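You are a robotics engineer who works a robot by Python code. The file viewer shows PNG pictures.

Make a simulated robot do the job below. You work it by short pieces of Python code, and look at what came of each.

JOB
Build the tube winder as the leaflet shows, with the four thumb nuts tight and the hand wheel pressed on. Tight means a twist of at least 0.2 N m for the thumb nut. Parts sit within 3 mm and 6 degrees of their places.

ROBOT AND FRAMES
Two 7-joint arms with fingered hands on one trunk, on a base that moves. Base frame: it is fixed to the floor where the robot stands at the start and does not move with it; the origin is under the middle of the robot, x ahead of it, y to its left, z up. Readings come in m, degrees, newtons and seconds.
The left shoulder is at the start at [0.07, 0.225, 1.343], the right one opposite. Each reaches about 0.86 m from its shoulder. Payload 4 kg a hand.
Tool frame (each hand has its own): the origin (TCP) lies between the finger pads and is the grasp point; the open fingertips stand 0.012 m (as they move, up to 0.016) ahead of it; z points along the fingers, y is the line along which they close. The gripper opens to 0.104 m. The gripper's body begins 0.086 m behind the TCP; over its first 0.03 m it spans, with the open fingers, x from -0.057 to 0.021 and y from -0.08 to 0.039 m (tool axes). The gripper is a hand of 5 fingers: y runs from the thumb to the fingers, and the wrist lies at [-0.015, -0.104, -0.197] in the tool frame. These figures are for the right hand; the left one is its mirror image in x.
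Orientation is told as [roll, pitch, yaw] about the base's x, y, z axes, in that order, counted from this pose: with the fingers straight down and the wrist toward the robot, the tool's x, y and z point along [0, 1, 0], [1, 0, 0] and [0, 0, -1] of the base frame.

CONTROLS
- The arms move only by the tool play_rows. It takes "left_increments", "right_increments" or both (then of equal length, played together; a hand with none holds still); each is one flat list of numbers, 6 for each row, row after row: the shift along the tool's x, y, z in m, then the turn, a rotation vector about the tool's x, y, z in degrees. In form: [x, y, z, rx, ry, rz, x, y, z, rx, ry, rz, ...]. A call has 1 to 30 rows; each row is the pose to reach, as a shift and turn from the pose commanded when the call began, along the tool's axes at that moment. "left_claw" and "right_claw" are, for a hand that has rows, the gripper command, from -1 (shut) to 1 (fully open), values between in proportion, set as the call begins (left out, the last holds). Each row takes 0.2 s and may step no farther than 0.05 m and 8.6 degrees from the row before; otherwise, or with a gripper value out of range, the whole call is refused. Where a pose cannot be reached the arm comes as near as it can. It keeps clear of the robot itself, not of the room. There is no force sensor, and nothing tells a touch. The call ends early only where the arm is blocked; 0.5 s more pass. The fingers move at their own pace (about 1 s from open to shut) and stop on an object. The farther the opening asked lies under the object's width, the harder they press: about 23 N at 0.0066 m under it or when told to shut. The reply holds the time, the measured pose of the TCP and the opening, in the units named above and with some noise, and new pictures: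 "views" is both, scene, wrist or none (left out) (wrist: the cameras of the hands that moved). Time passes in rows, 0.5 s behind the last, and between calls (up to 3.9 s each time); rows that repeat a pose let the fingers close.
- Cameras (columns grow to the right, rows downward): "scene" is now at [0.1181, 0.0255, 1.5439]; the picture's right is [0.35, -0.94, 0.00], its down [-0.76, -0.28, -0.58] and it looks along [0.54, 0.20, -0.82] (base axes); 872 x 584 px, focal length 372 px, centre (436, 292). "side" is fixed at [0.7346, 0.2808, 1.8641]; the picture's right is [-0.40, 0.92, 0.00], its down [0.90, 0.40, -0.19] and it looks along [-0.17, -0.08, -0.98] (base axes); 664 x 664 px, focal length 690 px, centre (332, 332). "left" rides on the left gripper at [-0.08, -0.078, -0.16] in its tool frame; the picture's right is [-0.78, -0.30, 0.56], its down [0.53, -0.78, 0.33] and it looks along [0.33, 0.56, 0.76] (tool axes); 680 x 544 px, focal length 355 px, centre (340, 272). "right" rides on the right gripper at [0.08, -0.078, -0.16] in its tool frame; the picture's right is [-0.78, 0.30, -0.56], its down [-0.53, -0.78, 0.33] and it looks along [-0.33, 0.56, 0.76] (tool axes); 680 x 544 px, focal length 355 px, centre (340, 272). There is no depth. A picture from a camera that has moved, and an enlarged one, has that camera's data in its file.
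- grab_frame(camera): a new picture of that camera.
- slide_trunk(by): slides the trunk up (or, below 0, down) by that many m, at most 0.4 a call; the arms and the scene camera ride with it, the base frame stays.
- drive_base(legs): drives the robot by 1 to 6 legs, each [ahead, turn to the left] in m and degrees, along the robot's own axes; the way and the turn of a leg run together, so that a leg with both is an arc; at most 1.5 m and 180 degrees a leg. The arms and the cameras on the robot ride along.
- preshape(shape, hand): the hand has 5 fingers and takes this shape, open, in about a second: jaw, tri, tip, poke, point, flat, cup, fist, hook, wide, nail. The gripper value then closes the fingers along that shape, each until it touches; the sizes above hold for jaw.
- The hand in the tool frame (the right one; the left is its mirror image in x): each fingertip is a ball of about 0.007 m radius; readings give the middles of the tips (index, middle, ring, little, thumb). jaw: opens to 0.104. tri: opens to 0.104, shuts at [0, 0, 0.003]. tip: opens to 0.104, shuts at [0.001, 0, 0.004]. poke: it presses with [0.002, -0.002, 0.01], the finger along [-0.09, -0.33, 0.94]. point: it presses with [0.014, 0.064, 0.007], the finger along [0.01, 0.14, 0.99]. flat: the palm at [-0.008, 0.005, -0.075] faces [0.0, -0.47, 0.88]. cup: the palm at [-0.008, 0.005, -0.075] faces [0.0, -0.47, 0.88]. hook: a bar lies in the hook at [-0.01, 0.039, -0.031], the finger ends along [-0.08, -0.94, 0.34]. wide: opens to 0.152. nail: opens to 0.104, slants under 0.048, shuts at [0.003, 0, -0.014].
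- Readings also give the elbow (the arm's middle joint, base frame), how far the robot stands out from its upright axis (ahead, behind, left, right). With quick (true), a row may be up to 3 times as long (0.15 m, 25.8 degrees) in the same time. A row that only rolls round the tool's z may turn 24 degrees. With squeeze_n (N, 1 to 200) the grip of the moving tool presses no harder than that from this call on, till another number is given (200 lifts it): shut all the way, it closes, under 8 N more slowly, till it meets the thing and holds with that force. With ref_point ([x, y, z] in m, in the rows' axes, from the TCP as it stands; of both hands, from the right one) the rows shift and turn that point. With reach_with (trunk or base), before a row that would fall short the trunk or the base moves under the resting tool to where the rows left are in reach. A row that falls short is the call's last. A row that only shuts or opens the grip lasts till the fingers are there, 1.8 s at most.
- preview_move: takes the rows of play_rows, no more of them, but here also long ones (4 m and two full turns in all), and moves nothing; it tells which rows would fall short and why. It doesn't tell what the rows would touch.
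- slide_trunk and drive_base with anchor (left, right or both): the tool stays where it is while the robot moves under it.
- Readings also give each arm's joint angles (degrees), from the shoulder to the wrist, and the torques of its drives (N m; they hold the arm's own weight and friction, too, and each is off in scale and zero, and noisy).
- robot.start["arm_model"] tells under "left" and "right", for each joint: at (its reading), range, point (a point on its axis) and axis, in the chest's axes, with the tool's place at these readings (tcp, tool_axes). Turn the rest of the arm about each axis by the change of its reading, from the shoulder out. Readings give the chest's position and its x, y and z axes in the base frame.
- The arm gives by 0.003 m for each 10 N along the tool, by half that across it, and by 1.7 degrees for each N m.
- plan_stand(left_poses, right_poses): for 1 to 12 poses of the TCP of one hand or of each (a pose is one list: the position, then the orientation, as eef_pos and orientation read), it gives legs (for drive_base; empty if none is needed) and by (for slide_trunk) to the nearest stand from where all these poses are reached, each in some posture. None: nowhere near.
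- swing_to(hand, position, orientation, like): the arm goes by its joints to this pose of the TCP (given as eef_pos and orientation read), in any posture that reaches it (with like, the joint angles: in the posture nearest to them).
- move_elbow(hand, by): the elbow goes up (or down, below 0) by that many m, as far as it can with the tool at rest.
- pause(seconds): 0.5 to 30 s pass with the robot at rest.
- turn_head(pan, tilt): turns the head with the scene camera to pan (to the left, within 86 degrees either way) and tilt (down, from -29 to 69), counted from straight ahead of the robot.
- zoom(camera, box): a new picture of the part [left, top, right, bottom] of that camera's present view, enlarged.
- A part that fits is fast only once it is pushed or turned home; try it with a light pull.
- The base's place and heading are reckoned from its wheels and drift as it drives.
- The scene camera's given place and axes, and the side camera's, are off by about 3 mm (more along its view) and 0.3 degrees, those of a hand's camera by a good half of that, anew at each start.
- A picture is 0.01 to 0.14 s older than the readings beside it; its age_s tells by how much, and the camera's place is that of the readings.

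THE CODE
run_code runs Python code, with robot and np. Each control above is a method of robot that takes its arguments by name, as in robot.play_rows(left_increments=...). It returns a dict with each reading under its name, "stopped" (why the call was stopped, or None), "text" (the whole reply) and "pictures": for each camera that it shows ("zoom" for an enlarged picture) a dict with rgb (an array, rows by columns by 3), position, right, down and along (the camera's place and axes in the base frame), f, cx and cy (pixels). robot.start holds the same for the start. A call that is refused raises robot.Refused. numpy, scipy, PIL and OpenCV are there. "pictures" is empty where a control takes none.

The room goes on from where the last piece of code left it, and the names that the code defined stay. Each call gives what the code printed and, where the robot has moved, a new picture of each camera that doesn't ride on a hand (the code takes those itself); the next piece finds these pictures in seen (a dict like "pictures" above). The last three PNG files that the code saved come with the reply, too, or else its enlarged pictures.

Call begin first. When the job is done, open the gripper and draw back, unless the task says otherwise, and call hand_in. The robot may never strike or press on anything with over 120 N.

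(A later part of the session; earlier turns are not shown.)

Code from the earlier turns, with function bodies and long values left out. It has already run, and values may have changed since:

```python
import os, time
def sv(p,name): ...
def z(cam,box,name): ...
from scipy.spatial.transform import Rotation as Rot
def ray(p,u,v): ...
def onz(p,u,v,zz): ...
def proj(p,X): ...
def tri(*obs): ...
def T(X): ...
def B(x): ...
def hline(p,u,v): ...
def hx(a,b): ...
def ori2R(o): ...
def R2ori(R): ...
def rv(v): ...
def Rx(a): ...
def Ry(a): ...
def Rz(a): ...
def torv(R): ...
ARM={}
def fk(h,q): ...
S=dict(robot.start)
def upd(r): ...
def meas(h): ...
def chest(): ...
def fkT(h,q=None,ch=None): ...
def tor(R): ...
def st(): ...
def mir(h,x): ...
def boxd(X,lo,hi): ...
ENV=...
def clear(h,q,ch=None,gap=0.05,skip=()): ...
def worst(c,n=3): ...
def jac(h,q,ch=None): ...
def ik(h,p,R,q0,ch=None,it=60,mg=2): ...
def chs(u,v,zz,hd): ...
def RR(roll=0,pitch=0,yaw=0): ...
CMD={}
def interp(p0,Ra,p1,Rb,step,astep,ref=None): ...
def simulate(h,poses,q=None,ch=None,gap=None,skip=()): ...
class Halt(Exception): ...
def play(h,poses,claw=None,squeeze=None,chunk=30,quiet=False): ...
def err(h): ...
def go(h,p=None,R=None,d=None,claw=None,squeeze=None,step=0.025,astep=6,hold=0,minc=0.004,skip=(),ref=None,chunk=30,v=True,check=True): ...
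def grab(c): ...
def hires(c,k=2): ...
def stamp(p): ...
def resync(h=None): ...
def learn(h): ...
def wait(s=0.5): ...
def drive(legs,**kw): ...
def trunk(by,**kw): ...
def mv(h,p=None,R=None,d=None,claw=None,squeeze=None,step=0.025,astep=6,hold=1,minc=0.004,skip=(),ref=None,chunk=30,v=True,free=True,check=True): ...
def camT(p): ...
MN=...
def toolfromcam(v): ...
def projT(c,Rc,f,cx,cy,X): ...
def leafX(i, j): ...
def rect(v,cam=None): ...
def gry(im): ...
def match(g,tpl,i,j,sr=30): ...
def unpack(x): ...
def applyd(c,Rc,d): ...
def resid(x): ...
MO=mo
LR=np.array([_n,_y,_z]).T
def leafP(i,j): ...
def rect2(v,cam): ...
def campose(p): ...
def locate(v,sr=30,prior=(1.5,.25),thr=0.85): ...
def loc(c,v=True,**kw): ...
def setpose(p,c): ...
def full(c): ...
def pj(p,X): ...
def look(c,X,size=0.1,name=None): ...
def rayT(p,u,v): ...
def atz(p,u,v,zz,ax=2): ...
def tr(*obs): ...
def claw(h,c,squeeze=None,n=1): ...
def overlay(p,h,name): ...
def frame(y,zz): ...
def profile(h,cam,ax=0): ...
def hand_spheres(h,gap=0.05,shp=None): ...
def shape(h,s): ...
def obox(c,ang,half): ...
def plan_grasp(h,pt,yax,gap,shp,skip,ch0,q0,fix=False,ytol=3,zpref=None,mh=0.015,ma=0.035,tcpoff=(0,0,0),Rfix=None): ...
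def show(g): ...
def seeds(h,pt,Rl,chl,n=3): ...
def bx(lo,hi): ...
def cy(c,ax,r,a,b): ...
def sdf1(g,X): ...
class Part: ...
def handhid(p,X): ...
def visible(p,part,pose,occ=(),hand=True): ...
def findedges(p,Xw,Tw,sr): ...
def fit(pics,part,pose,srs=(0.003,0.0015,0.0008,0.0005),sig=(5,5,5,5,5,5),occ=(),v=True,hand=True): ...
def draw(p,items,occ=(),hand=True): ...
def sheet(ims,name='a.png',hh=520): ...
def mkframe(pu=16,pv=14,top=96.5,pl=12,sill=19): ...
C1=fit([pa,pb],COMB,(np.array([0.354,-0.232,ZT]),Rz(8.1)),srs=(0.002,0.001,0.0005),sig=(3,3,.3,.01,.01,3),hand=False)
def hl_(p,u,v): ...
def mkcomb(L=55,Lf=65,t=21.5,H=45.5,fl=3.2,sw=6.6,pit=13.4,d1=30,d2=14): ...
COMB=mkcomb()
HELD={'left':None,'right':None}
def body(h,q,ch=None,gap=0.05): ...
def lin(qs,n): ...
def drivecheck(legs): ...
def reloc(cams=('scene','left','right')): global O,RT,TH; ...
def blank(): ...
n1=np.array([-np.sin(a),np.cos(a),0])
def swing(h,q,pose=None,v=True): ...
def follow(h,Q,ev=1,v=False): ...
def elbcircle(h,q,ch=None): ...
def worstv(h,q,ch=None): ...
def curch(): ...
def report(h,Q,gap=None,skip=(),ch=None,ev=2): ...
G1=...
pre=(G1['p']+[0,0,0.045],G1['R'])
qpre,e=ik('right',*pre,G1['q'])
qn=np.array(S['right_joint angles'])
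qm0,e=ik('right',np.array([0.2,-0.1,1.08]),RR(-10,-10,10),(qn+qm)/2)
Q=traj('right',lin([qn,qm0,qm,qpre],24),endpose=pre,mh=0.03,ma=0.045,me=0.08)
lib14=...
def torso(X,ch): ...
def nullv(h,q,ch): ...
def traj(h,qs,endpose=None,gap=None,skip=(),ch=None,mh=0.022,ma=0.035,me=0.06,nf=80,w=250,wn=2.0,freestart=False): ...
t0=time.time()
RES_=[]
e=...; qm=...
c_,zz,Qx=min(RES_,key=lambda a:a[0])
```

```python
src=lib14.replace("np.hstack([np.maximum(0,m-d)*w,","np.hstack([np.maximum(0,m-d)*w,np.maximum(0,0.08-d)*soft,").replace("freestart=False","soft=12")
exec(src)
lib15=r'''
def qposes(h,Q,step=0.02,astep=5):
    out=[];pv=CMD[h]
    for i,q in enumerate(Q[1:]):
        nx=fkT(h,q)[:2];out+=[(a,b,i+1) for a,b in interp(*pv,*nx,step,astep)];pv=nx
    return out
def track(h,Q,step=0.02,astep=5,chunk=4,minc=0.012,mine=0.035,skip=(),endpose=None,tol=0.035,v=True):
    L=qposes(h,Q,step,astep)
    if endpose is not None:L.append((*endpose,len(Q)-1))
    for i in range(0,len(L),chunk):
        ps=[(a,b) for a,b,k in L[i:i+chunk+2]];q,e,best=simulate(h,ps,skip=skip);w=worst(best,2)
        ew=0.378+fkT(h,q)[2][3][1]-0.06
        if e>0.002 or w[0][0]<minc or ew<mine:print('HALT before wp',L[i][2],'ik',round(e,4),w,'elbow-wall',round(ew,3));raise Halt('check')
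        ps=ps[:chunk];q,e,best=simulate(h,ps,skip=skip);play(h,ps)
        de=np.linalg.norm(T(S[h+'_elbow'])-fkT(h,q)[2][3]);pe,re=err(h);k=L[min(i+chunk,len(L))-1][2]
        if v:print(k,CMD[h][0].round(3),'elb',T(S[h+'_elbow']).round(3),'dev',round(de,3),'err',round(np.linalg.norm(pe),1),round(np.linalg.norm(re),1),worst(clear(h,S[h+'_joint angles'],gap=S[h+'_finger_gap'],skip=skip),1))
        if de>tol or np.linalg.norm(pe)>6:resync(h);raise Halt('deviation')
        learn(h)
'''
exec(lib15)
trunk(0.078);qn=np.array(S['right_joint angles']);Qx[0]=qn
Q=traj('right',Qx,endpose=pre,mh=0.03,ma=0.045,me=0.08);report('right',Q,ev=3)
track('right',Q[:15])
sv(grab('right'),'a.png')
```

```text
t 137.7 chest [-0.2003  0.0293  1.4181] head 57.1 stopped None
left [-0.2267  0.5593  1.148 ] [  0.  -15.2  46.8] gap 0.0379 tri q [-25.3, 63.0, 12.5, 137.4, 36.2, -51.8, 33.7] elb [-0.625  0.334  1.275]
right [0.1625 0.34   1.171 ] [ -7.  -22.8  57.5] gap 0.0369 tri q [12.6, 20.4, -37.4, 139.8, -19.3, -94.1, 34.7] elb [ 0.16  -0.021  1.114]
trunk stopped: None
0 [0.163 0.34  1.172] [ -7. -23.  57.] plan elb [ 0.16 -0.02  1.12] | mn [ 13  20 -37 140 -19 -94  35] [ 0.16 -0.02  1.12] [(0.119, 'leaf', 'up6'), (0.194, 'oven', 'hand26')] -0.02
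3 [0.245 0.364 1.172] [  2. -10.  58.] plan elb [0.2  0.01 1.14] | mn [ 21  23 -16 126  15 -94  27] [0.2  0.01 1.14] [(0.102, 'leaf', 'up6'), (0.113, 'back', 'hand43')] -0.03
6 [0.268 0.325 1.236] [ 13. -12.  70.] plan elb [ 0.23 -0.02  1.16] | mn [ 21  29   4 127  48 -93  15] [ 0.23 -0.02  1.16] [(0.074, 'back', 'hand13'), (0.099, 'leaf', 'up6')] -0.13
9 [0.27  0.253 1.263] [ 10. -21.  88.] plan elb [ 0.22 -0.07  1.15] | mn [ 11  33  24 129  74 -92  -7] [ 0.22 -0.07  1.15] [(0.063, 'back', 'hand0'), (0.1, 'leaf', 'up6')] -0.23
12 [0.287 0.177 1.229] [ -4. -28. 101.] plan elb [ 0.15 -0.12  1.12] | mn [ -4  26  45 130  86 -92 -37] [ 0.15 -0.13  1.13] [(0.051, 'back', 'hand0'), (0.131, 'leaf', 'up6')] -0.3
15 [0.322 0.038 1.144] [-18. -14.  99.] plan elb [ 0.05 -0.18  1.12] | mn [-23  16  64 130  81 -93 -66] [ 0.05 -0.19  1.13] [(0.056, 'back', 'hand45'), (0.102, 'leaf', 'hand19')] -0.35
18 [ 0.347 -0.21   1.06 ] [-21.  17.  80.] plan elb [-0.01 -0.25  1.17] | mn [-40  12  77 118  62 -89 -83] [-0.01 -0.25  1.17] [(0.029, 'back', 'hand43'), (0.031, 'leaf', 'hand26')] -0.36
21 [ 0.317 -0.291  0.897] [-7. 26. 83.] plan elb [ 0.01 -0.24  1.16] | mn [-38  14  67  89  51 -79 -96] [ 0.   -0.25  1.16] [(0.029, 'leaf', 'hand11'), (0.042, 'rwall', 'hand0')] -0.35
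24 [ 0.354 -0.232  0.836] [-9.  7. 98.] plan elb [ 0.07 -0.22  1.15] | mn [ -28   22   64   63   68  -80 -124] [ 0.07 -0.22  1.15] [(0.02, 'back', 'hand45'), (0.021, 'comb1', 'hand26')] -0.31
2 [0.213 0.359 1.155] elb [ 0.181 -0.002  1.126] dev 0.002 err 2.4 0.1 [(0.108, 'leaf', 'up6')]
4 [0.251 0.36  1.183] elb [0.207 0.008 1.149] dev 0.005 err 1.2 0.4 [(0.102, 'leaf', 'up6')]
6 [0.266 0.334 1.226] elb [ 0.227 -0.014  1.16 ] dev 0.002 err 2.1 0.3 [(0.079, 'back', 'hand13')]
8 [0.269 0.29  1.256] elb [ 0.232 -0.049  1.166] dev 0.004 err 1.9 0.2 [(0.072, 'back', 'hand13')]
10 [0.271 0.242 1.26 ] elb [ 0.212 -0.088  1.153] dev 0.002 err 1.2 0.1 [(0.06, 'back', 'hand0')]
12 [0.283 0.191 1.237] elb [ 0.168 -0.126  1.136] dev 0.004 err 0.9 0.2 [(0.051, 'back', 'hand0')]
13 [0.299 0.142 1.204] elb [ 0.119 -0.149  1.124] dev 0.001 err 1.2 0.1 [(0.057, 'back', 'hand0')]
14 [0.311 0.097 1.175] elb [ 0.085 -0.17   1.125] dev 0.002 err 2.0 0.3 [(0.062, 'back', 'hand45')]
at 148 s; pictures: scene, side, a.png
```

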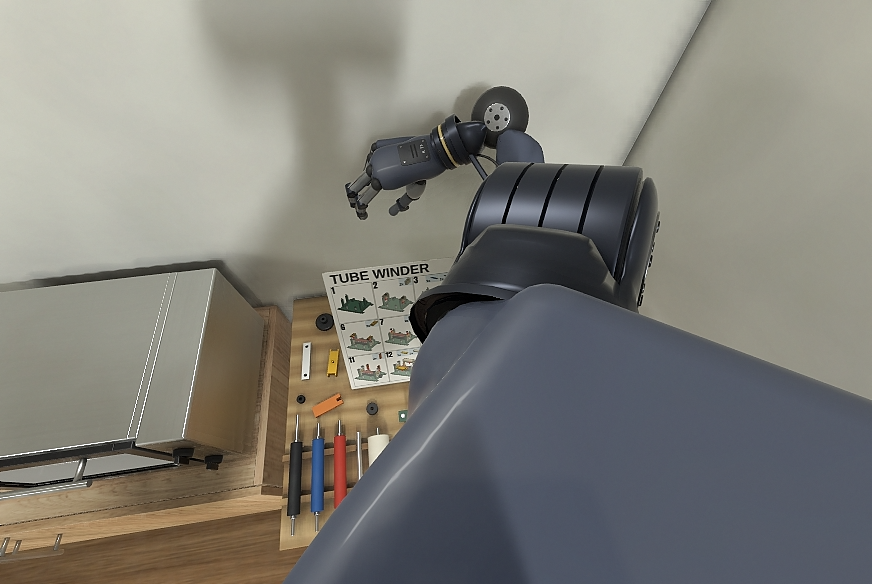

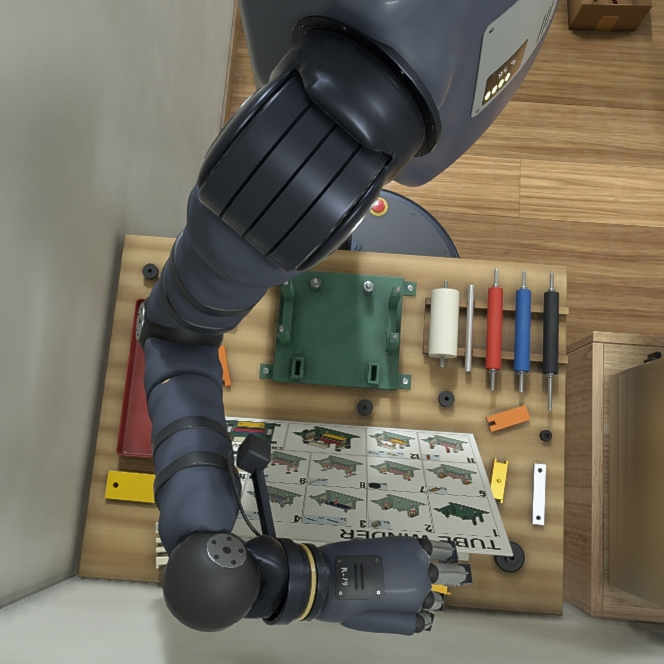

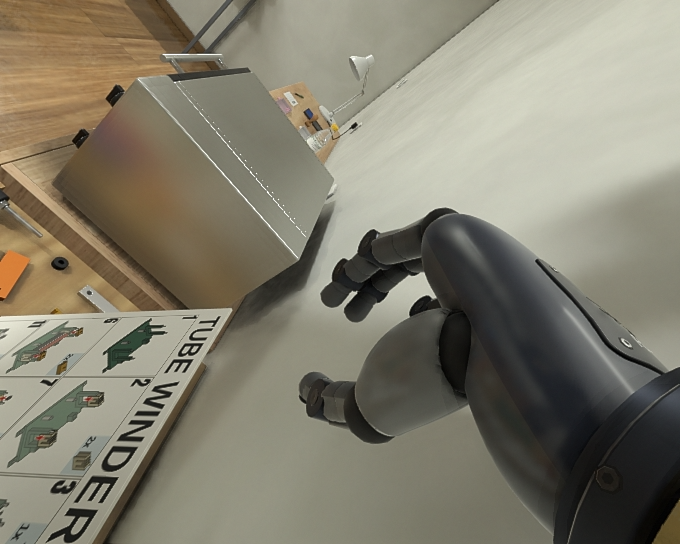

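```python
track('right',Q[14:22],step=0.015,astep=4)
p=full('right');overlay(p,'right','b.png');sv(p,'a.png');overlay(look('side',[0.3,-0.27,0.98],0.3),'right','b.png')
```

```text
1 [0.32  0.05  1.152] elb [ 0.06  -0.19   1.131] dev 0.001 err 1.4 0.3 [(0.056, 'back', 'hand45')]
2 [0.327 0.002 1.131] elb [ 0.04  -0.207  1.14 ] dev 0.002 err 0.8 0.3 [(0.053, 'back', 'hand45')]
3 [ 0.334 -0.047  1.114] elb [ 0.025 -0.223  1.149] dev 0.004 err 1.1 0.1 [(0.048, 'back', 'hand45')]
3 [ 0.339 -0.097  1.099] elb [ 0.01  -0.234  1.156] dev 0.004 err 1.2 0.1 [(0.042, 'back', 'hand43')]
4 [ 0.344 -0.146  1.083] elb [-0.003 -0.244  1.164] dev 0.003 err 1.7 0.2 [(0.036, 'back', 'hand43')]
4 [ 0.347 -0.197  1.066] elb [-0.008 -0.253  1.176] dev 0.001 err 2.0 0.2 [(0.03, 'back', 'hand43')]
5 [ 0.345 -0.242  1.036] elb [-0.014 -0.252  1.178] dev 0.004 err 1.6 0.1 [(0.024, 'leaf', 'hand24')]
6 [ 0.339 -0.28   0.998] elb [-0.014 -0.257  1.179] dev 0.004 err 1.1 0.3 [(0.025, 'leaf', 'hand23')]
6 [ 0.327 -0.298  0.948] elb [-0.008 -0.252  1.172] dev 0.003 err 1.1 0.4 [(0.026, 'leaf', 'hand11')]
7 [ 0.318 -0.291  0.899] elb [ 0.006 -0.248  1.168] dev 0.002 err 1.0 0.2 [(0.027, 'leaf', 'hand11')]
at 162 s; pictures: scene, side, a.png, b.png
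```

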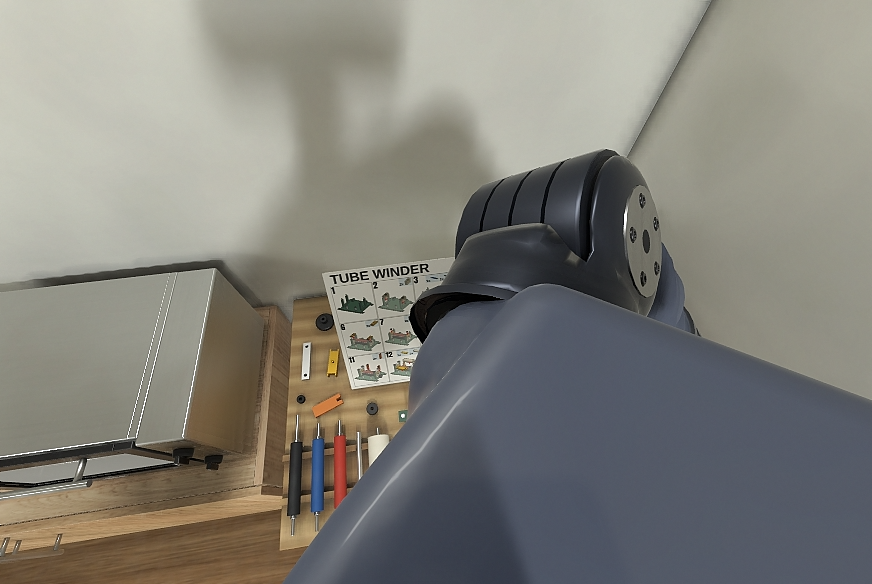

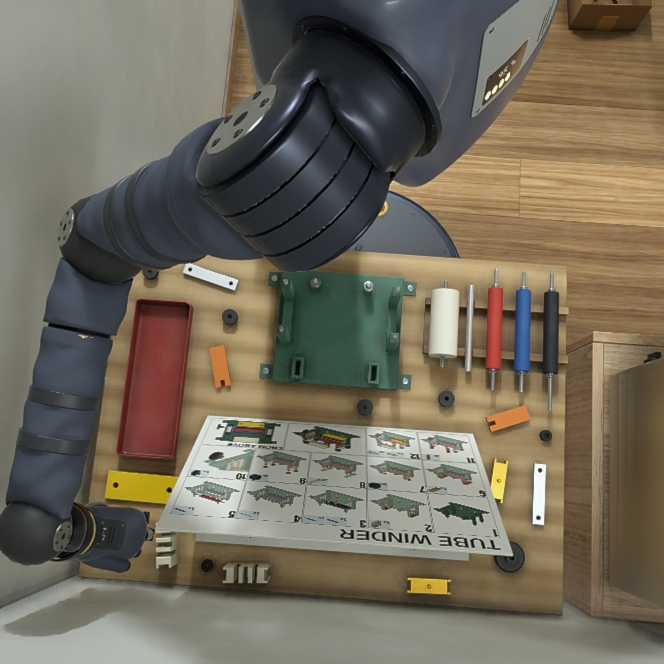

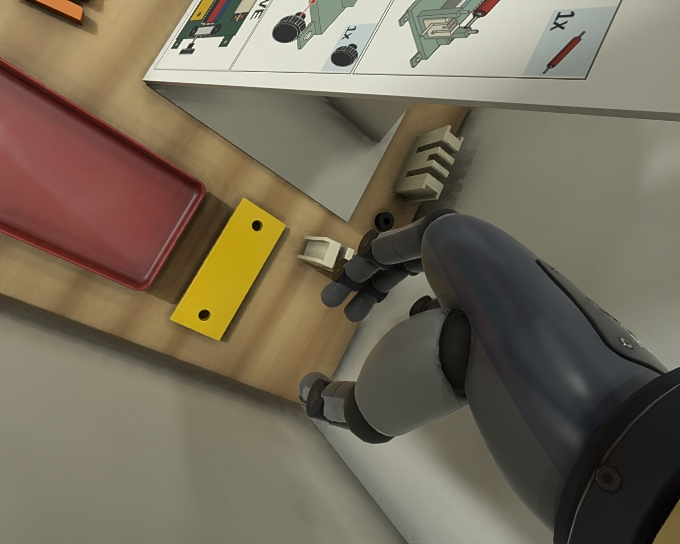

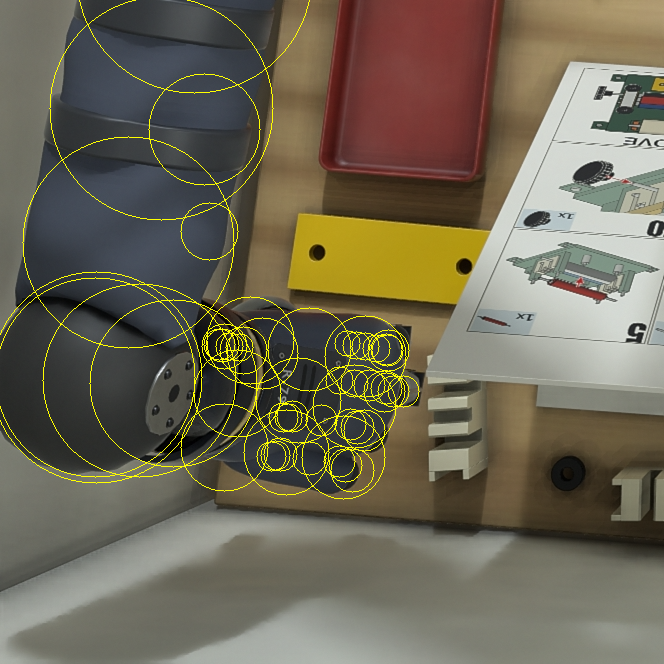

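```python
print(atz(p,380,140,0.762),atz(p,328,97,0.762))
ENV['strut']=lambda X:boxd(X,[0.25,-0.005,0.7],[0.345,0.035,0.93])
track('right',Q[21:],step=0.012,astep=3,endpose=pre)
claw('right',-0.25,n=2);st()
pw=look('right',C1[0]+[0,0,0.02],0.1);ps_=look('side',C1[0]+[0,0,0.02],0.15)
Cw=fit([pw],COMB,C1,sig=(3,3,.3,.01,.01,1))
sheet([draw(pw,[(COMB,C1)]),draw(pw,[(COMB,Cw)]),ps_])
```

```text
[ 0.3404 -0.1087  0.762 ] [ 0.2771 -0.111   0.762 ]
2 [ 0.326 -0.263  0.868] elb [ 0.032 -0.245  1.164] dev 0.004 err 1.4 0.0 [(0.027, 'leaf', 'hand11')]
3 [ 0.342 -0.238  0.849] elb [ 0.058 -0.233  1.161] dev 0.004 err 1.8 0.3 [(0.03, 'back', 'hand7')]
3 [ 0.354 -0.232  0.836] elb [ 0.072 -0.226  1.154] dev 0.003 err 0.5 0.3 [(0.019, 'back', 'hand45')]
t 166.8 chest [-0.1994  0.0307  1.4215] head 57.1 stopped None
left [-0.2264  0.5594  1.1477] [  0.  -15.2  46.8] gap 0.0379 tri q [-25.2, 62.7, 12.0, 137.2, 35.7, -51.6, 33.6] elb [-0.622  0.332  1.28 ]
right [ 0.3544 -0.2317  0.8365] [-8.8  7.1 97.5] gap 0.0379 tri q [-29.1, 22.5, 62.6, 62.5, 69.2, -79.0, -123.7] elb [ 0.07  -0.225  1.152]
fit [ 356.9 -231.3  758.2] rot [-0.    0.    7.97] | n,inl [(469, 0.68)]
at 167 s; pictures: scene, side, a.png
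```

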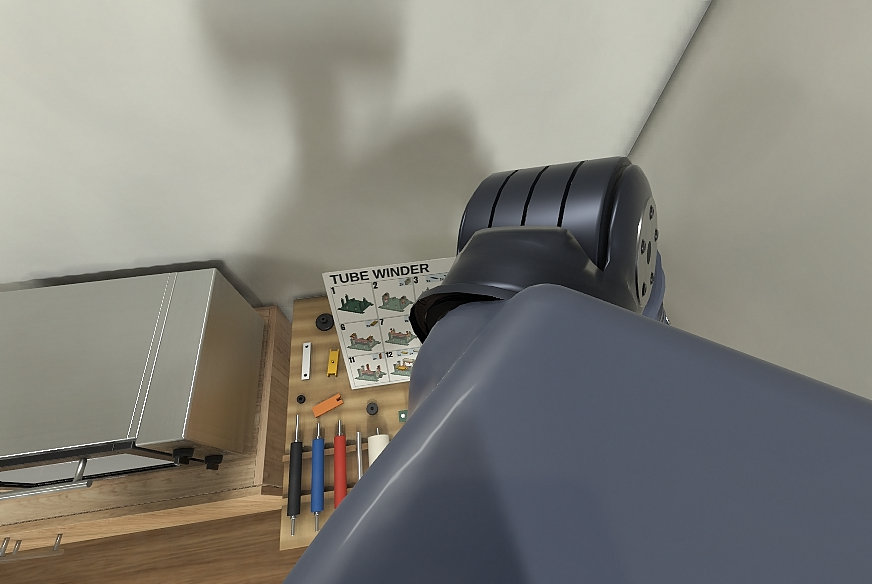

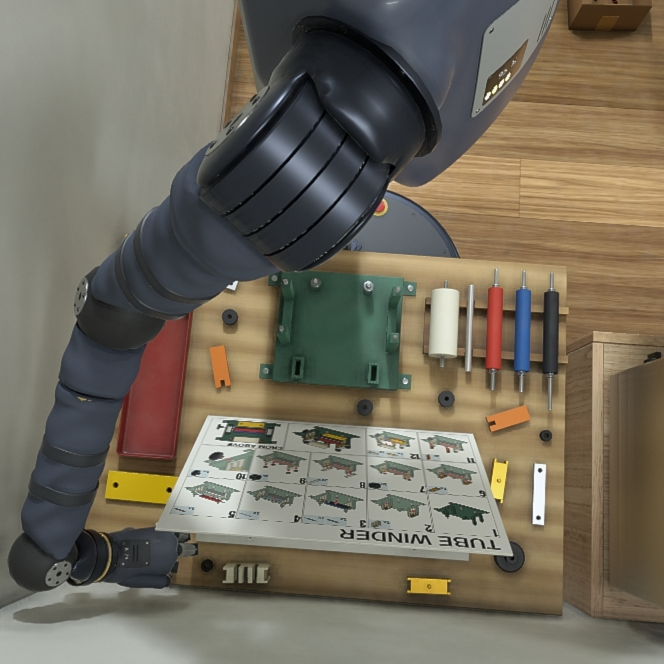

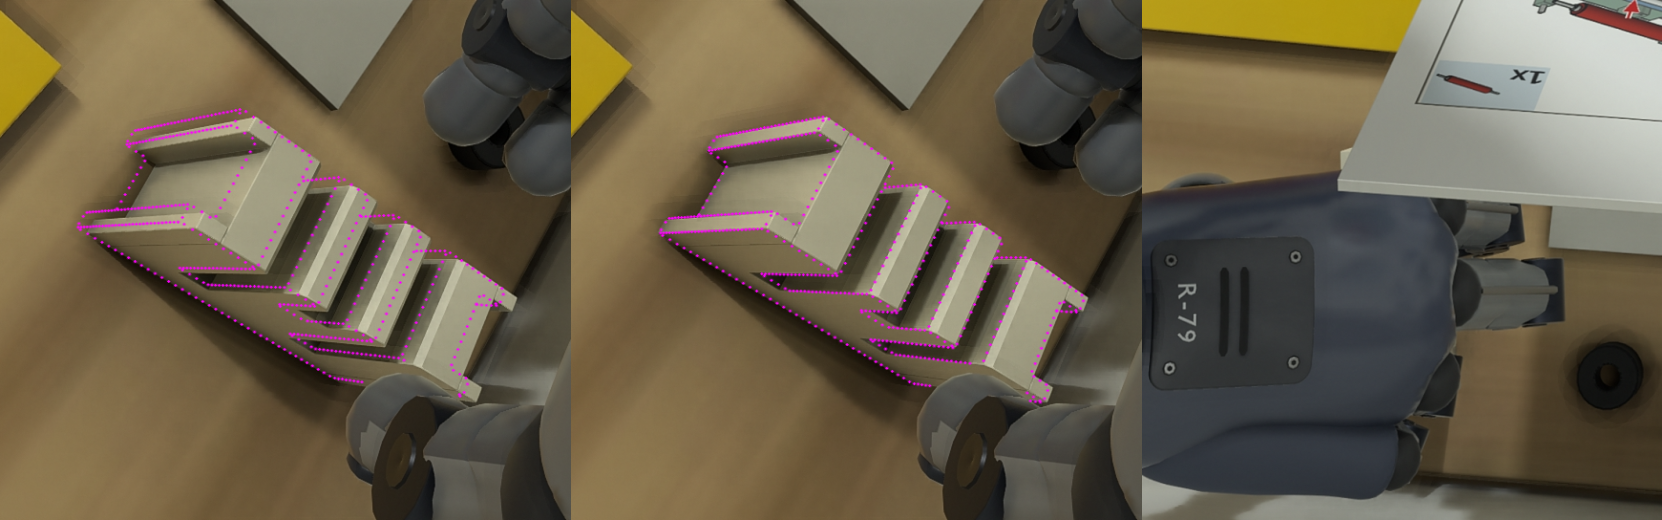

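```python
pA=full('right');sv(pA,'a.png')
mv('right',G1['p']+[0,0,0.0],G1['R'],step=0.008,skip=('comb1',),minc=0.008,chunk=3)
pB=full('right');sv(pB,'b.png')
```

```text
right [ 0.3545 -0.2316  0.791 ] [-8.8  6.9 97.6] err [0.9 0.3 0.4] [-0.25 -0.02 -0.11] gap 0.0379 q [ -24   25   60   49   69  -74 -132] [(0.018, 'back', 'hand45'), (0.019, 'table', 'hand26')]
at 169 s; pictures: scene, side, a.png, b.png
```

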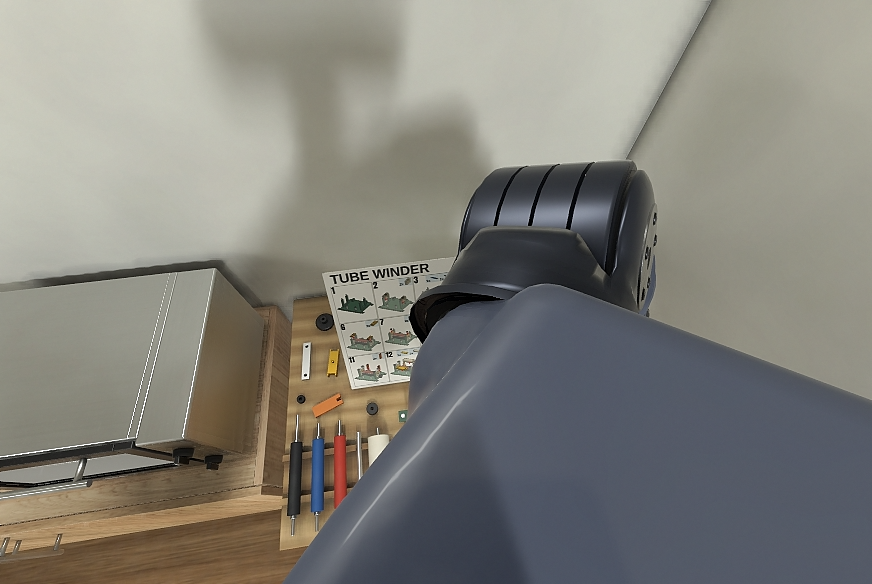

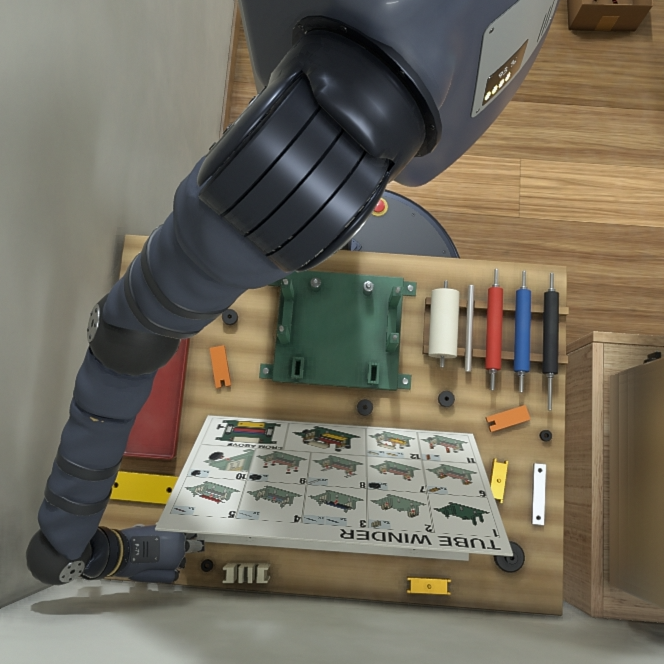

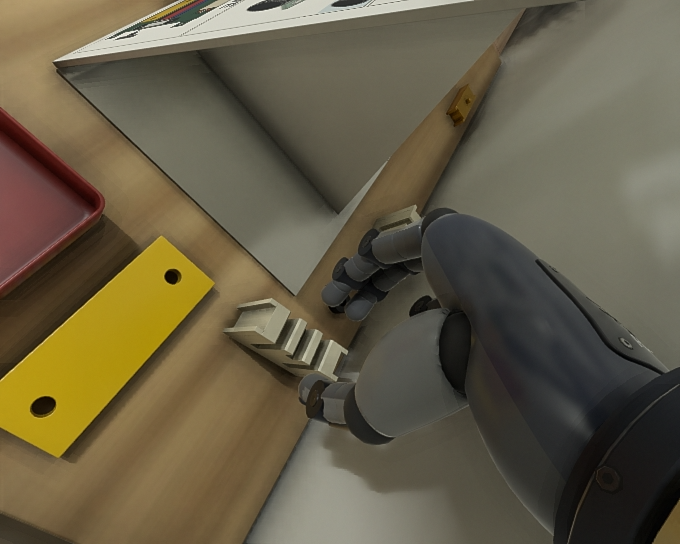

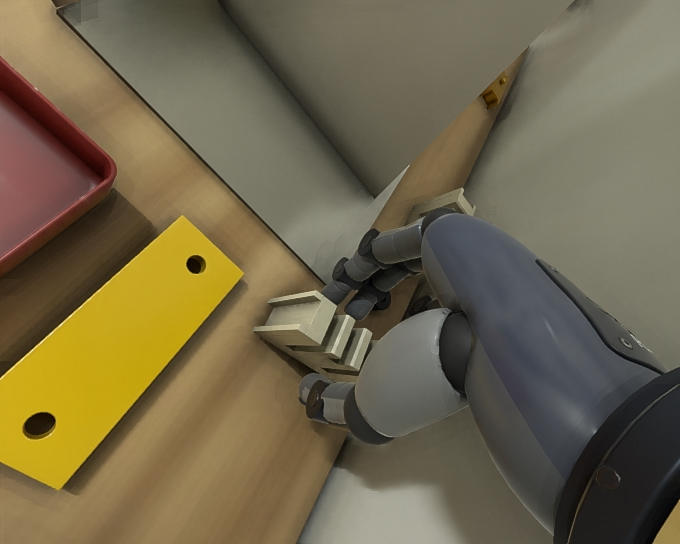

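```python
for pp_,uvs in((pA,[(338,213),(388,158),(450,90),(525,8)]),(pB,[(375,198),(409,164),(528,45),(580,0)])):
    print([atz(pp_,*uv,-0.111,1).round(3) for uv in uvs])
del ENV['strut']
def gus(v0):
    def f(X):
        a=(X[:,0]-0.342+0.15*(X[:,2]-0.76))*0.989;b=np.abs(X[:,1]-v0)-0.004;c=-((X-np.array([0.1545,0.0135,0.759]))@LR[:,0]);q=np.stack([a,b,c],1)
        return np.linalg.norm(np.maximum(q,0),axis=1)+np.minimum(q.max(1),0)
    return f
ENV['gusR']=gus(-0.109);ENV['gusL']=gus(0.137)
print(claw('right',-1,squeeze=14,n=2),S['right_fingertips'])
mv('right',d=[0,0,0.012],step=0.004,skip=('comb1',),free=False)
pw=look('right',C1[0]+[0,0,0.035],0.1)
Cw=fit([pw],COMB,(Cw[0]+[0,0,0.012],Cw[1]),sig=(3,3,3,5,5,5))
sheet([draw(pw,[(COMB,Cw)]),full('right')])
```

```text
[array([ 0.34 , -0.111,  0.763]), array([ 0.318, -0.111,  0.839]), array([ 0.302, -0.111,  0.896]), array([ 0.29 , -0.111,  0.939])]
[array([ 0.34 , -0.111,  0.763]), array([ 0.328, -0.111,  0.805]), array([ 0.303, -0.111,  0.89 ]), array([ 0.299, -0.111,  0.911])]
0.0168 [[0.0087, 0.0153, 0.0047], [-0.008, 0.0155, 0.0037], [-0.0247, -0.0074, -0.0583], [-0.0363, -0.0077, -0.0637], [0.0, -0.0166, 0.0032]]
right [ 0.3545 -0.2316  0.803 ] [-8.8  6.9 97.6] err [ 0.3  0.5 -0.5] [-0.23 -0.02 -0.1 ] gap 0.0166 q [ -26   24   61   53   69  -75 -129] [(0.019, 'back', 'hand45'), (0.028, 'rwall', 'hand0')]
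fit [ 358.3 -233.3  769.2] rot [-3.81  0.41  5.18] | n,inl [(343, 0.75)]
at 172 s; pictures: scene, side, a.png
```

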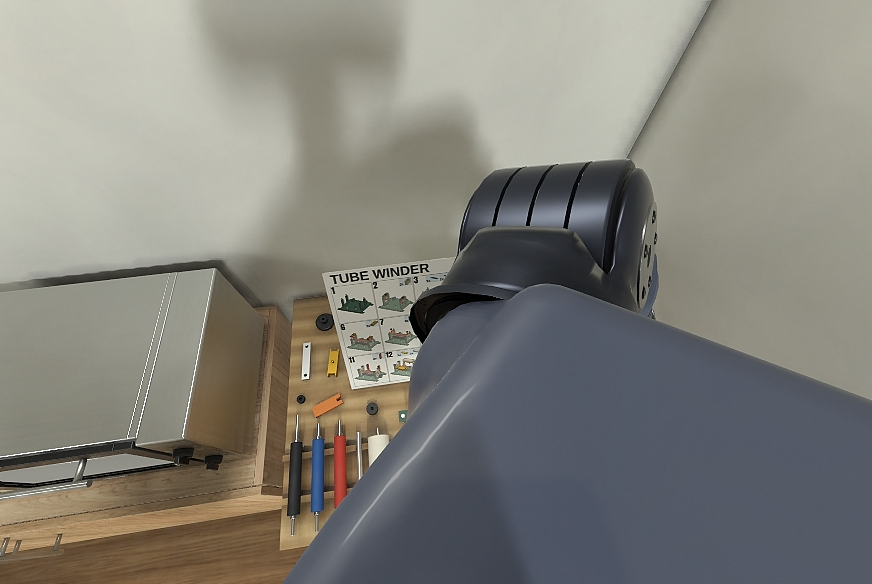

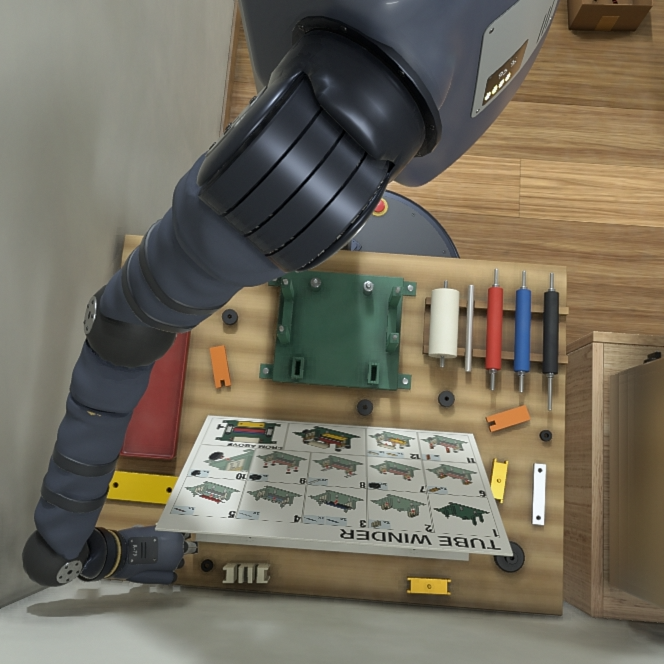

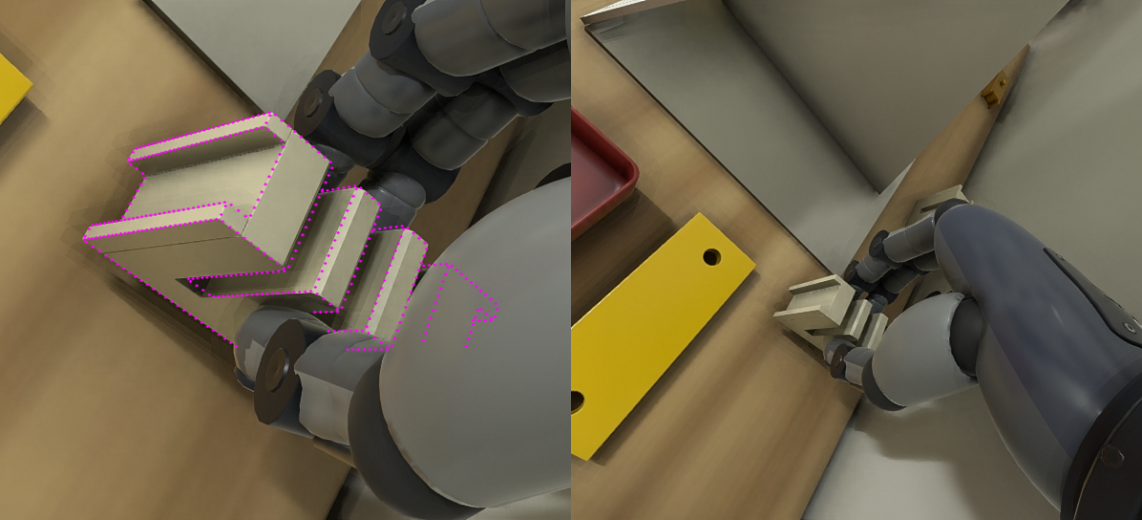

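```python
def gus(v0):
    def f(X):
        a=(X[:,0]-0.341+0.28*(X[:,2]-0.762))*0.963;b=np.abs(X[:,1]-v0)-0.003;c=-((X-np.array([0.1545,0.0135,0.759]))@LR[:,0]);q=np.stack([a,b,c],1)
        return np.linalg.norm(np.maximum(q,0),axis=1)+np.minimum(q.max(1),0)
    return f
ENV['gusR']=gus(-0.109);ENV['gusL']=gus(0.137);ENV.pop('comb1')
ENV['plate']=lambda X:boxd(X,[-0.092,-0.1,0.7],[0.095,0.101,0.770])
ENV['pins']=lambda X:boxd(np.c_[X[:,0],np.abs(X[:,1]),X[:,2]],[-0.071,0.034,0.7],[-0.055,0.05,0.812])
ENV['socks']=lambda X:boxd(np.c_[X[:,0],np.abs(X[:,1]),X[:,2]],[0.056,0.05,0.7],[0.091,0.07,0.791])
lib16=r'''
def toolpose(p):
    h=p['cam'];cm,Rm=applyd(*MN[h],MO[h]);R=p['T'][1]@Rm.T;return p['T'][0]-R@cm,R
def rel(a,b):return a[1].T@(b[0]-a[0]),a[1].T@b[1]
def comp(a,b):return a[0]+a[1]@b[0],a[1]@b[1]
def inv(a):return -a[1].T@a[0],a[1].T
def eul(R):return Rot.from_matrix(R).as_euler('xyz',degrees=True).round(2)
def hold(h,g,pts,r):
    GR[h]=g;HELD[h]=(g[0]+np.array(pts)*1e-3@g[1].T,np.full(len(pts),r*1e-3))
GR={}
'''
exec(lib16)
COMBS=[[x,0,zz] for x in(-22,0,22) for zz in(10,35)]
hold('right',rel(toolpose(pw),Cw),COMBS,13);print(GR['right'][0],eul(GR['right'][1]))
mv('right',d=[0,0,0.03],step=0.008,free=False)
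qn=np.array(S['right_joint angles']);RES_=[]
for pos,yaw in[([0.02,0,0.80],0),([0.02,0,0.80],-40),([0.125,-0.06,0.80],-90),([0.15,-0.285,0.82],-40),([0.15,-0.285,0.82],-90)]:
    tp=comp((np.array(pos),Rz(yaw)),inv(GR['right']))
    qm,e=ik('right',np.array([0.27,-0.29,0.9]),RR(-7,25,75),qn);q=qm
    for a,b in interp(*fkT('right',qm)[:2],*tp,0.02,5):q,e=ik('right',a,b,q)
    Qx=traj('right',lin([qn,qm,q],16),endpose=tp,mh=0.022,ma=0.04,me=0.08);RES_.append(Qx);print(pos,yaw,round(traj.c),e,Qx[-1].round(),fkT('right',Qx[-1])[2][3].round(2),min(worst(clear('right',q,gap=0.02),1)[0] for q in Qx[1:]))
```

```text
[0.0033 0.0007 0.0334] [-177.13   -9.46 -177.91]
right [ 0.3545 -0.2316  0.833 ] [-8.8  6.9 97.6] err [-0.6 -0.7  0.1] [-0.23 -0.02 -0.1 ] gap 0.0166 q [ -28   22   63   62   68  -79 -124] [(0.019, 'back', 'hand45'), (0.027, 'rwall', 'hand0')]
[0.02, 0, 0.8] 0 600 2.1652217701417556e-06 [-63.   2.   1. 112.  40. -20. -70.] [-0.12 -0.28  1.25] (0.019, 'postL', 'hand29')
[0.02, 0, 0.8] -40 747 1.4881639051423316e-05 [-60.  11. -19. 111. -59. -35.  63.] [-0.07 -0.29  1.24] (0.02, 'leaf', 'held')
[0.125, -0.06, 0.8] -90 567 1.3521376525312819e-05 [-55.   7.  -3. 113. -40. -56.  82.] [-0.08 -0.27  1.22] (0.021, 'leaf', 'hand3')
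[0.15, -0.285, 0.82] -40 1001 9.52848623695237e-06 [ -61.   -7.   52.   89.   99.  -43. -105.] [-0.15 -0.25  1.25] (-0.007, 'rwall', 'hand0')
[0.15, -0.285, 0.82] -90 997 9.86109744328809e-07 [-64. -11.  41. 101.  25. -16.   8.] [-0.17 -0.25  1.27] (0.017, 'leaf', 'hand5')
at 173 s; pictures: scene, side
```

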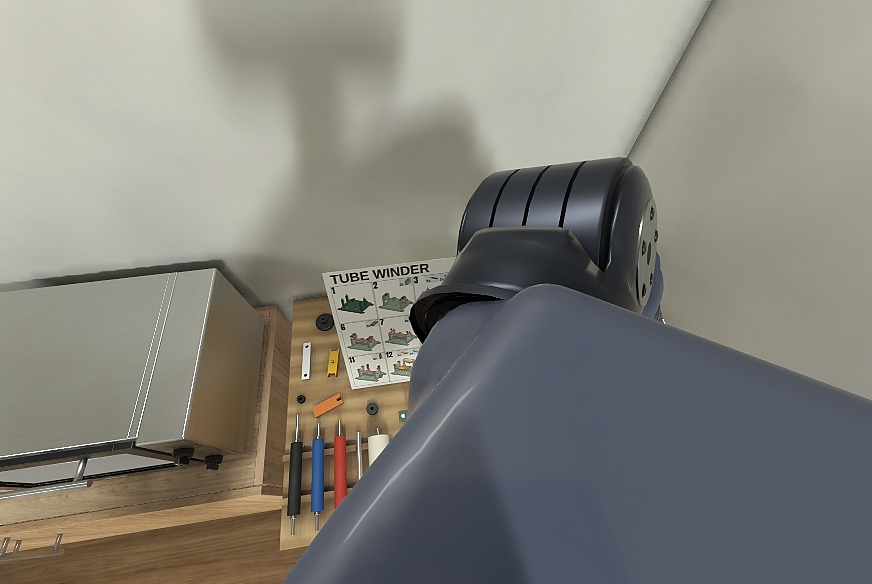

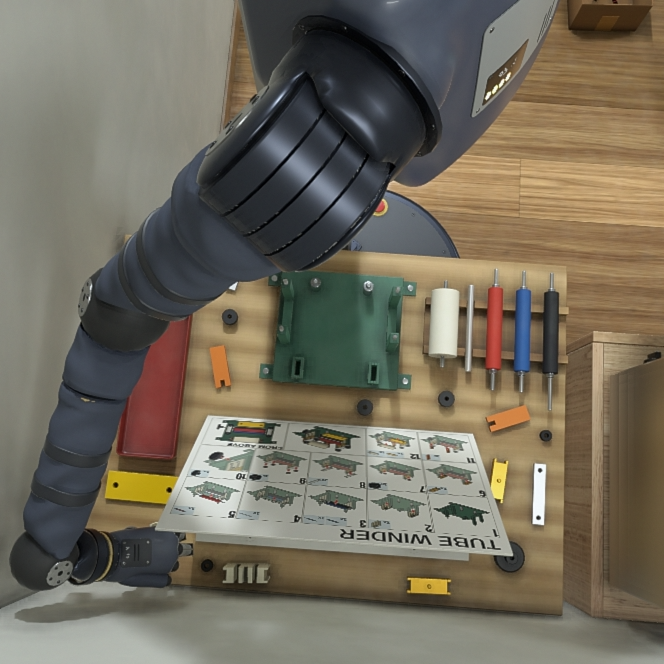

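```python
Q_in=Q.copy();Qb=Q[::-1].copy();Qb[0]=np.array(S['right_joint angles'])
ep=(np.array([0.17,0.33,1.17]),RR(-5,-15,60))
Qb=traj('right',Qb,endpose=ep,mh=0.028,ma=0.045,me=0.08);report('right',Qb,ev=3)
print(min(worst(clear('right',q,gap=0.02),1)[0] for q in Qb[1:]))
track('right',Qb[:11],step=0.015,astep=4,chunk=5);print(S['right_finger_gap'])
```

```text
0 [ 0.355 -0.23   0.835] [-9.  7. 98.] plan elb [ 0.07 -0.22  1.15] | mn [ -28   22   63   62   68  -79 -124] [ 0.07 -0.22  1.15] [(0.019, 'back', 'hand45'), (0.027, 'rwall', 'hand0')] -0.31
3 [ 0.308 -0.283  0.875] [-4. 25. 82.] plan elb [ 0.01 -0.24  1.16] | mn [-37  14  65  84  52 -77 -95] [ 0.01 -0.24  1.16] [(0.028, 'leaf', 'hand11'), (0.043, 'rwall', 'hand0')] -0.34
6 [ 0.342 -0.234  1.048] [-17.  16.  70.] plan elb [-0.01 -0.25  1.17] | mn [-40  11  79 114  60 -88 -76] [-0.01 -0.25  1.17] [(0.027, 'back', 'hand43'), (0.028, 'leaf', 'held')] -0.36
9 [ 0.315 -0.005  1.127] [-12. -10.  90.] plan elb [ 0.03 -0.2   1.14] | mn [-28  14  68 130  79 -94 -62] [ 0.03 -0.2   1.14] [(0.059, 'back', 'hand43'), (0.063, 'leaf', 'held')] -0.36
12 [0.282 0.144 1.177] [  4. -24.  92.] plan elb [ 0.1  -0.14  1.12] | mn [-12  19  49 130  82 -94 -38] [ 0.1  -0.14  1.12] [(0.061, 'back', 'hand0'), (0.083, 'gusL', 'held')] -0.31
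15 [0.258 0.232 1.202] [ 16. -19.  85.] plan elb [ 0.16 -0.09  1.12] | mn [  2  23  30 129  72 -93 -14] [ 0.16 -0.09  1.12] [(0.064, 'back', 'hand0'), (0.126, 'leaf', 'up6')] -0.24
18 [0.256 0.3   1.184] [17. -9. 73.] plan elb [ 0.18 -0.04  1.13] | mn [ 11  22  12 126  50 -94   4] [ 0.18 -0.03  1.13] [(0.078, 'back', 'hand13'), (0.112, 'leaf', 'up6')] -0.16
21 [0.236 0.342 1.147] [ 6. -5. 63.] plan elb [ 0.16 -0.01  1.12] | mn [ 14  17  -6 126  21 -94  15] [ 0.16 -0.01  1.12] [(0.112, 'back', 'hand13'), (0.12, 'leaf', 'up6')] -0.07
24 [0.17 0.33 1.17] [ -5. -15.  60.] plan elb [ 0.13 -0.01  1.11] | mn [ 10  14 -26 140  -9 -97  22] [ 0.13 -0.01  1.11] [(0.142, 'leaf', 'up6'), (0.167, 'gusR', 'up6')] -0.02
(0.026, 'leaf', 'hand11')
2 [ 0.314 -0.259  0.842] elb [ 0.031 -0.236  1.158] dev 0.004 err 1.4 0.3 [(0.029, 'leaf', 'hand11')]
4 [ 0.311 -0.285  0.887] elb [ 0.004 -0.244  1.164] dev 0.004 err 0.9 0.3 [(0.025, 'leaf', 'hand11')]
5 [ 0.327 -0.285  0.948] elb [-0.01  -0.248  1.172] dev 0.002 err 0.4 0.1 [(0.018, 'leaf', 'hand11')]
6 [ 0.339 -0.26   1.012] elb [-0.015 -0.255  1.176] dev 0.005 err 1.1 0.2 [(0.024, 'leaf', 'hand22')]
HALT before wp 6 ik 0.0 [(0.008, 'leaf', 'held'), (0.027, 'back', 'hand43')] elbow-wall 0.068
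Traceback (most recent call last):
  File "code48", line 6, in <module>
    track('right',Qb[:11],step=0.015,astep=4,chunk=5);print(S['right_finger_gap'])
    ~~~~~^^^^^^^^^^^^^^^^^^^^^^^^^^^^^^^^^^^^^^^^^^^^
Halt: check
at 179 s; pictures: scene, side
```

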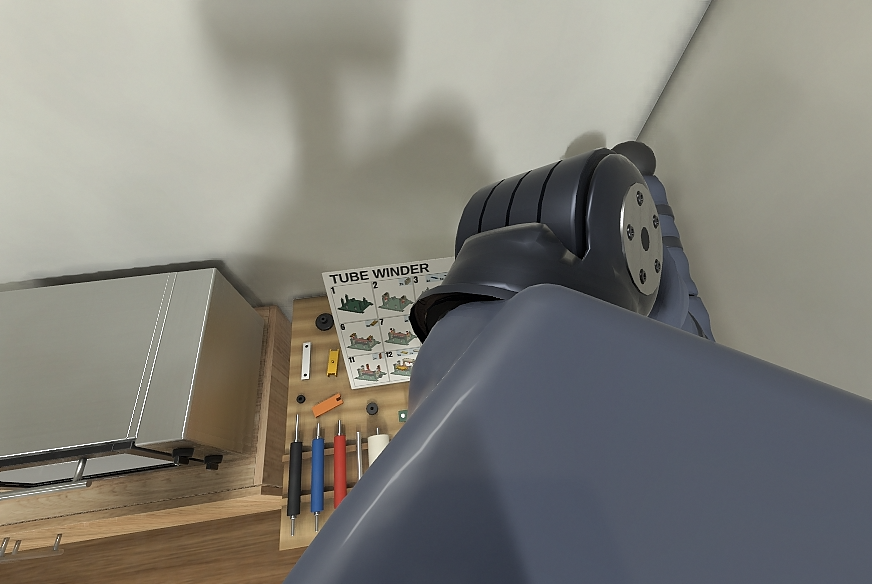

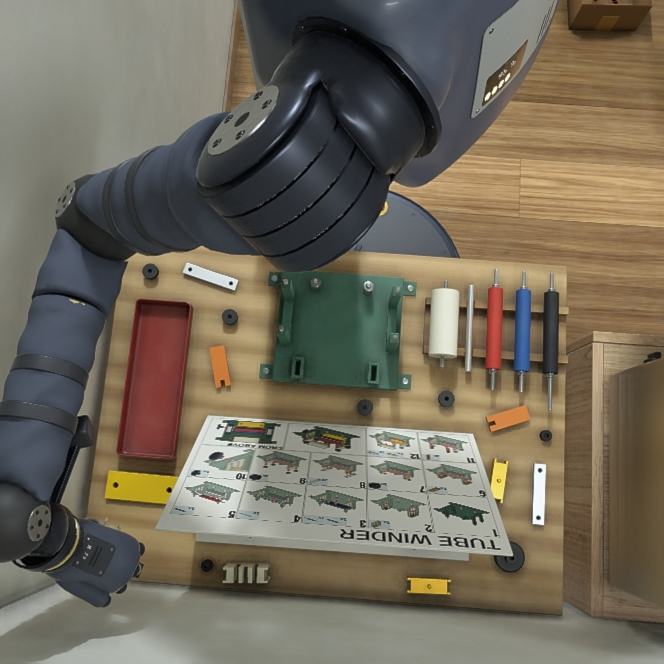

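```python
qn=np.array(S['right_joint angles']);qu,e=ik('right',CMD['right'][0]+[0,0.01,0.08],CMD['right'][1],qn)
Qc=traj('right',lin([qn,qu]+list(Qb[8:]),44),endpose=ep,mh=0.032,ma=0.045,me=0.08,soft=8)
def pathmin(h,Q,skip=()):
    q,e,best=simulate(h,[(a,b) for a,b,k in qposes(h,Q,0.008,3)],skip=skip);return e,worst(best,3),q.round()
print(pathmin('right',Qc))
track('right',Qc,step=0.02,astep=5,chunk=6,v=False);st()
```

```text
(np.float64(2.2990520162584676e-06), [(0.014, 'leaf', 'held'), (0.028, 'back', 'hand43'), (0.056, 'gusR', 'held')], array([ 11.,  15., -26., 140.,  -8., -98.,  23.]))
t 197.3 chest [-0.1991  0.0299  1.4202] head 57.1 stopped None
left [-0.2265  0.5596  1.1476] [  0.  -15.2  46.8] gap 0.0379 tri q [-25.2, 62.7, 11.9, 137.1, 35.6, -51.5, 33.6] elb [-0.621  0.333  1.278]
right [0.1694 0.3305 1.1703] [ -5.  -14.9  59.7] gap 0.0157 tri q [10.3, 13.8, -25.6, 140.0, -9.2, -97.6, 22.2] elb [ 0.127 -0.01   1.106]
at 197 s; pictures: scene, side
```

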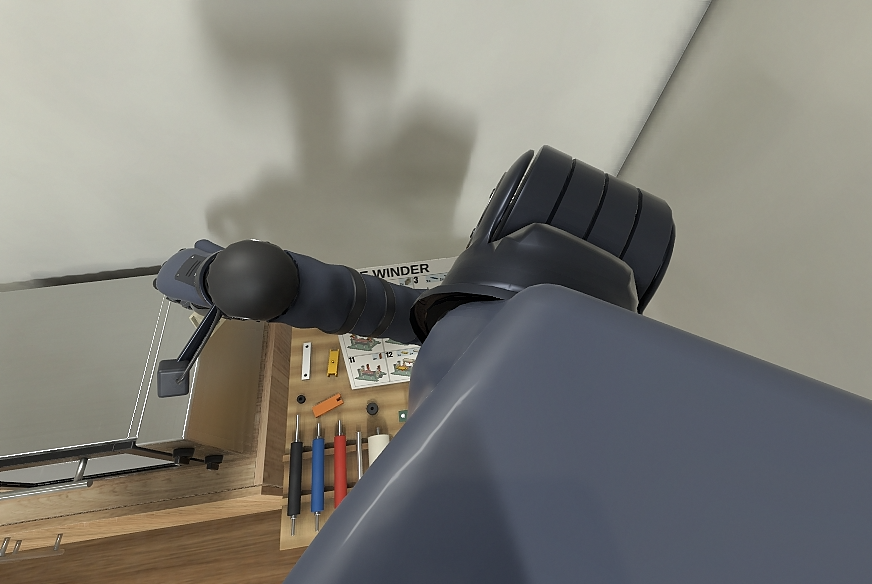

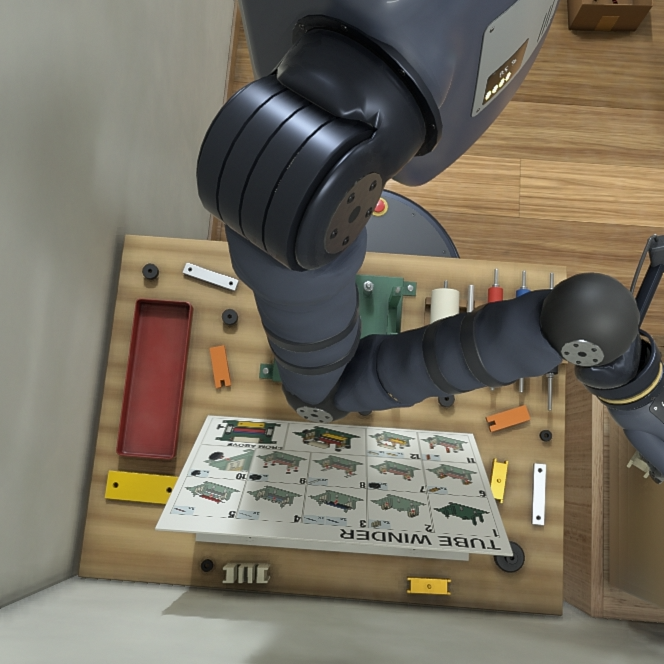

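```python
def inhand(h,part,size=0.1,sig=(3,3,3,6,6,6),srs=(0.003,0.0015,0.0008,0.0005),c=(0,0,0)):
    g=full(h);tp=toolpose(g);w=comp(tp,GR[h]);p=look(h,w[0]+w[1]@c,size);w=fit([p],part,w,sig=sig,srs=srs,v=False);g2=rel(tp,w)
    print('inhand',(g2[0]*1000).round(1),eul(g2[1]),'moved',((g2[0]-GR[h][0])*1000).round(1),torv(g2[1]@GR[h][1].T).round(1));return g2,draw(p,[(part,w)])
g2,im=inhand('right',COMB,c=(0,0,0.022));sheet([im]);hold('right',g2,COMBS,13)
legs=[[0,-55],[-0.3,0],[0,22],[0.17,0],[0,-7]]
if drivecheck(legs)>0.03:
    drive(legs);upd(robot.turn_head(pan=-20,tilt=60));wait();reloc(('scene',))
```

```text
inhand [ 3.3  0.2 33.9] [-177.07   -9.57 -178.17] moved [ 0.  -0.5  0.5] [-0.1  0.1 -0.2]
ends [-0.3437  0.0883  1.4202] 17.1 {'left': (0.141, 'oven', 'hand19'), 'right': (0.055, 'rwall', 'up6')}
t 207.3 chest [-0.3454  0.0884  1.4202] head 18.18 stopped None
left [-0.031   0.5179  1.1477] [  0.1 -15.2   7.9] gap 0.0379 tri q [-25.1, 62.7, 11.8, 137.1, 35.6, -51.5, 33.6] elb [-0.485  0.591  1.278]
right [0.1314 0.0909 1.1686] [ -5.  -14.9  20.9] gap 0.0155 tri q [10.4, 13.7, -25.5, 139.9, -9.0, -97.7, 22.1] elb [-0.118 -0.145  1.108]
drive stopped: None
scene 55 dp [ 0.9 -1.5  0.3] dr [-0.    0.02 -0.48] 0.03
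reloc yaw -0.483 t [ 0.1 -3.4  0. ]
at 209 s; pictures: scene, side, a.png
```

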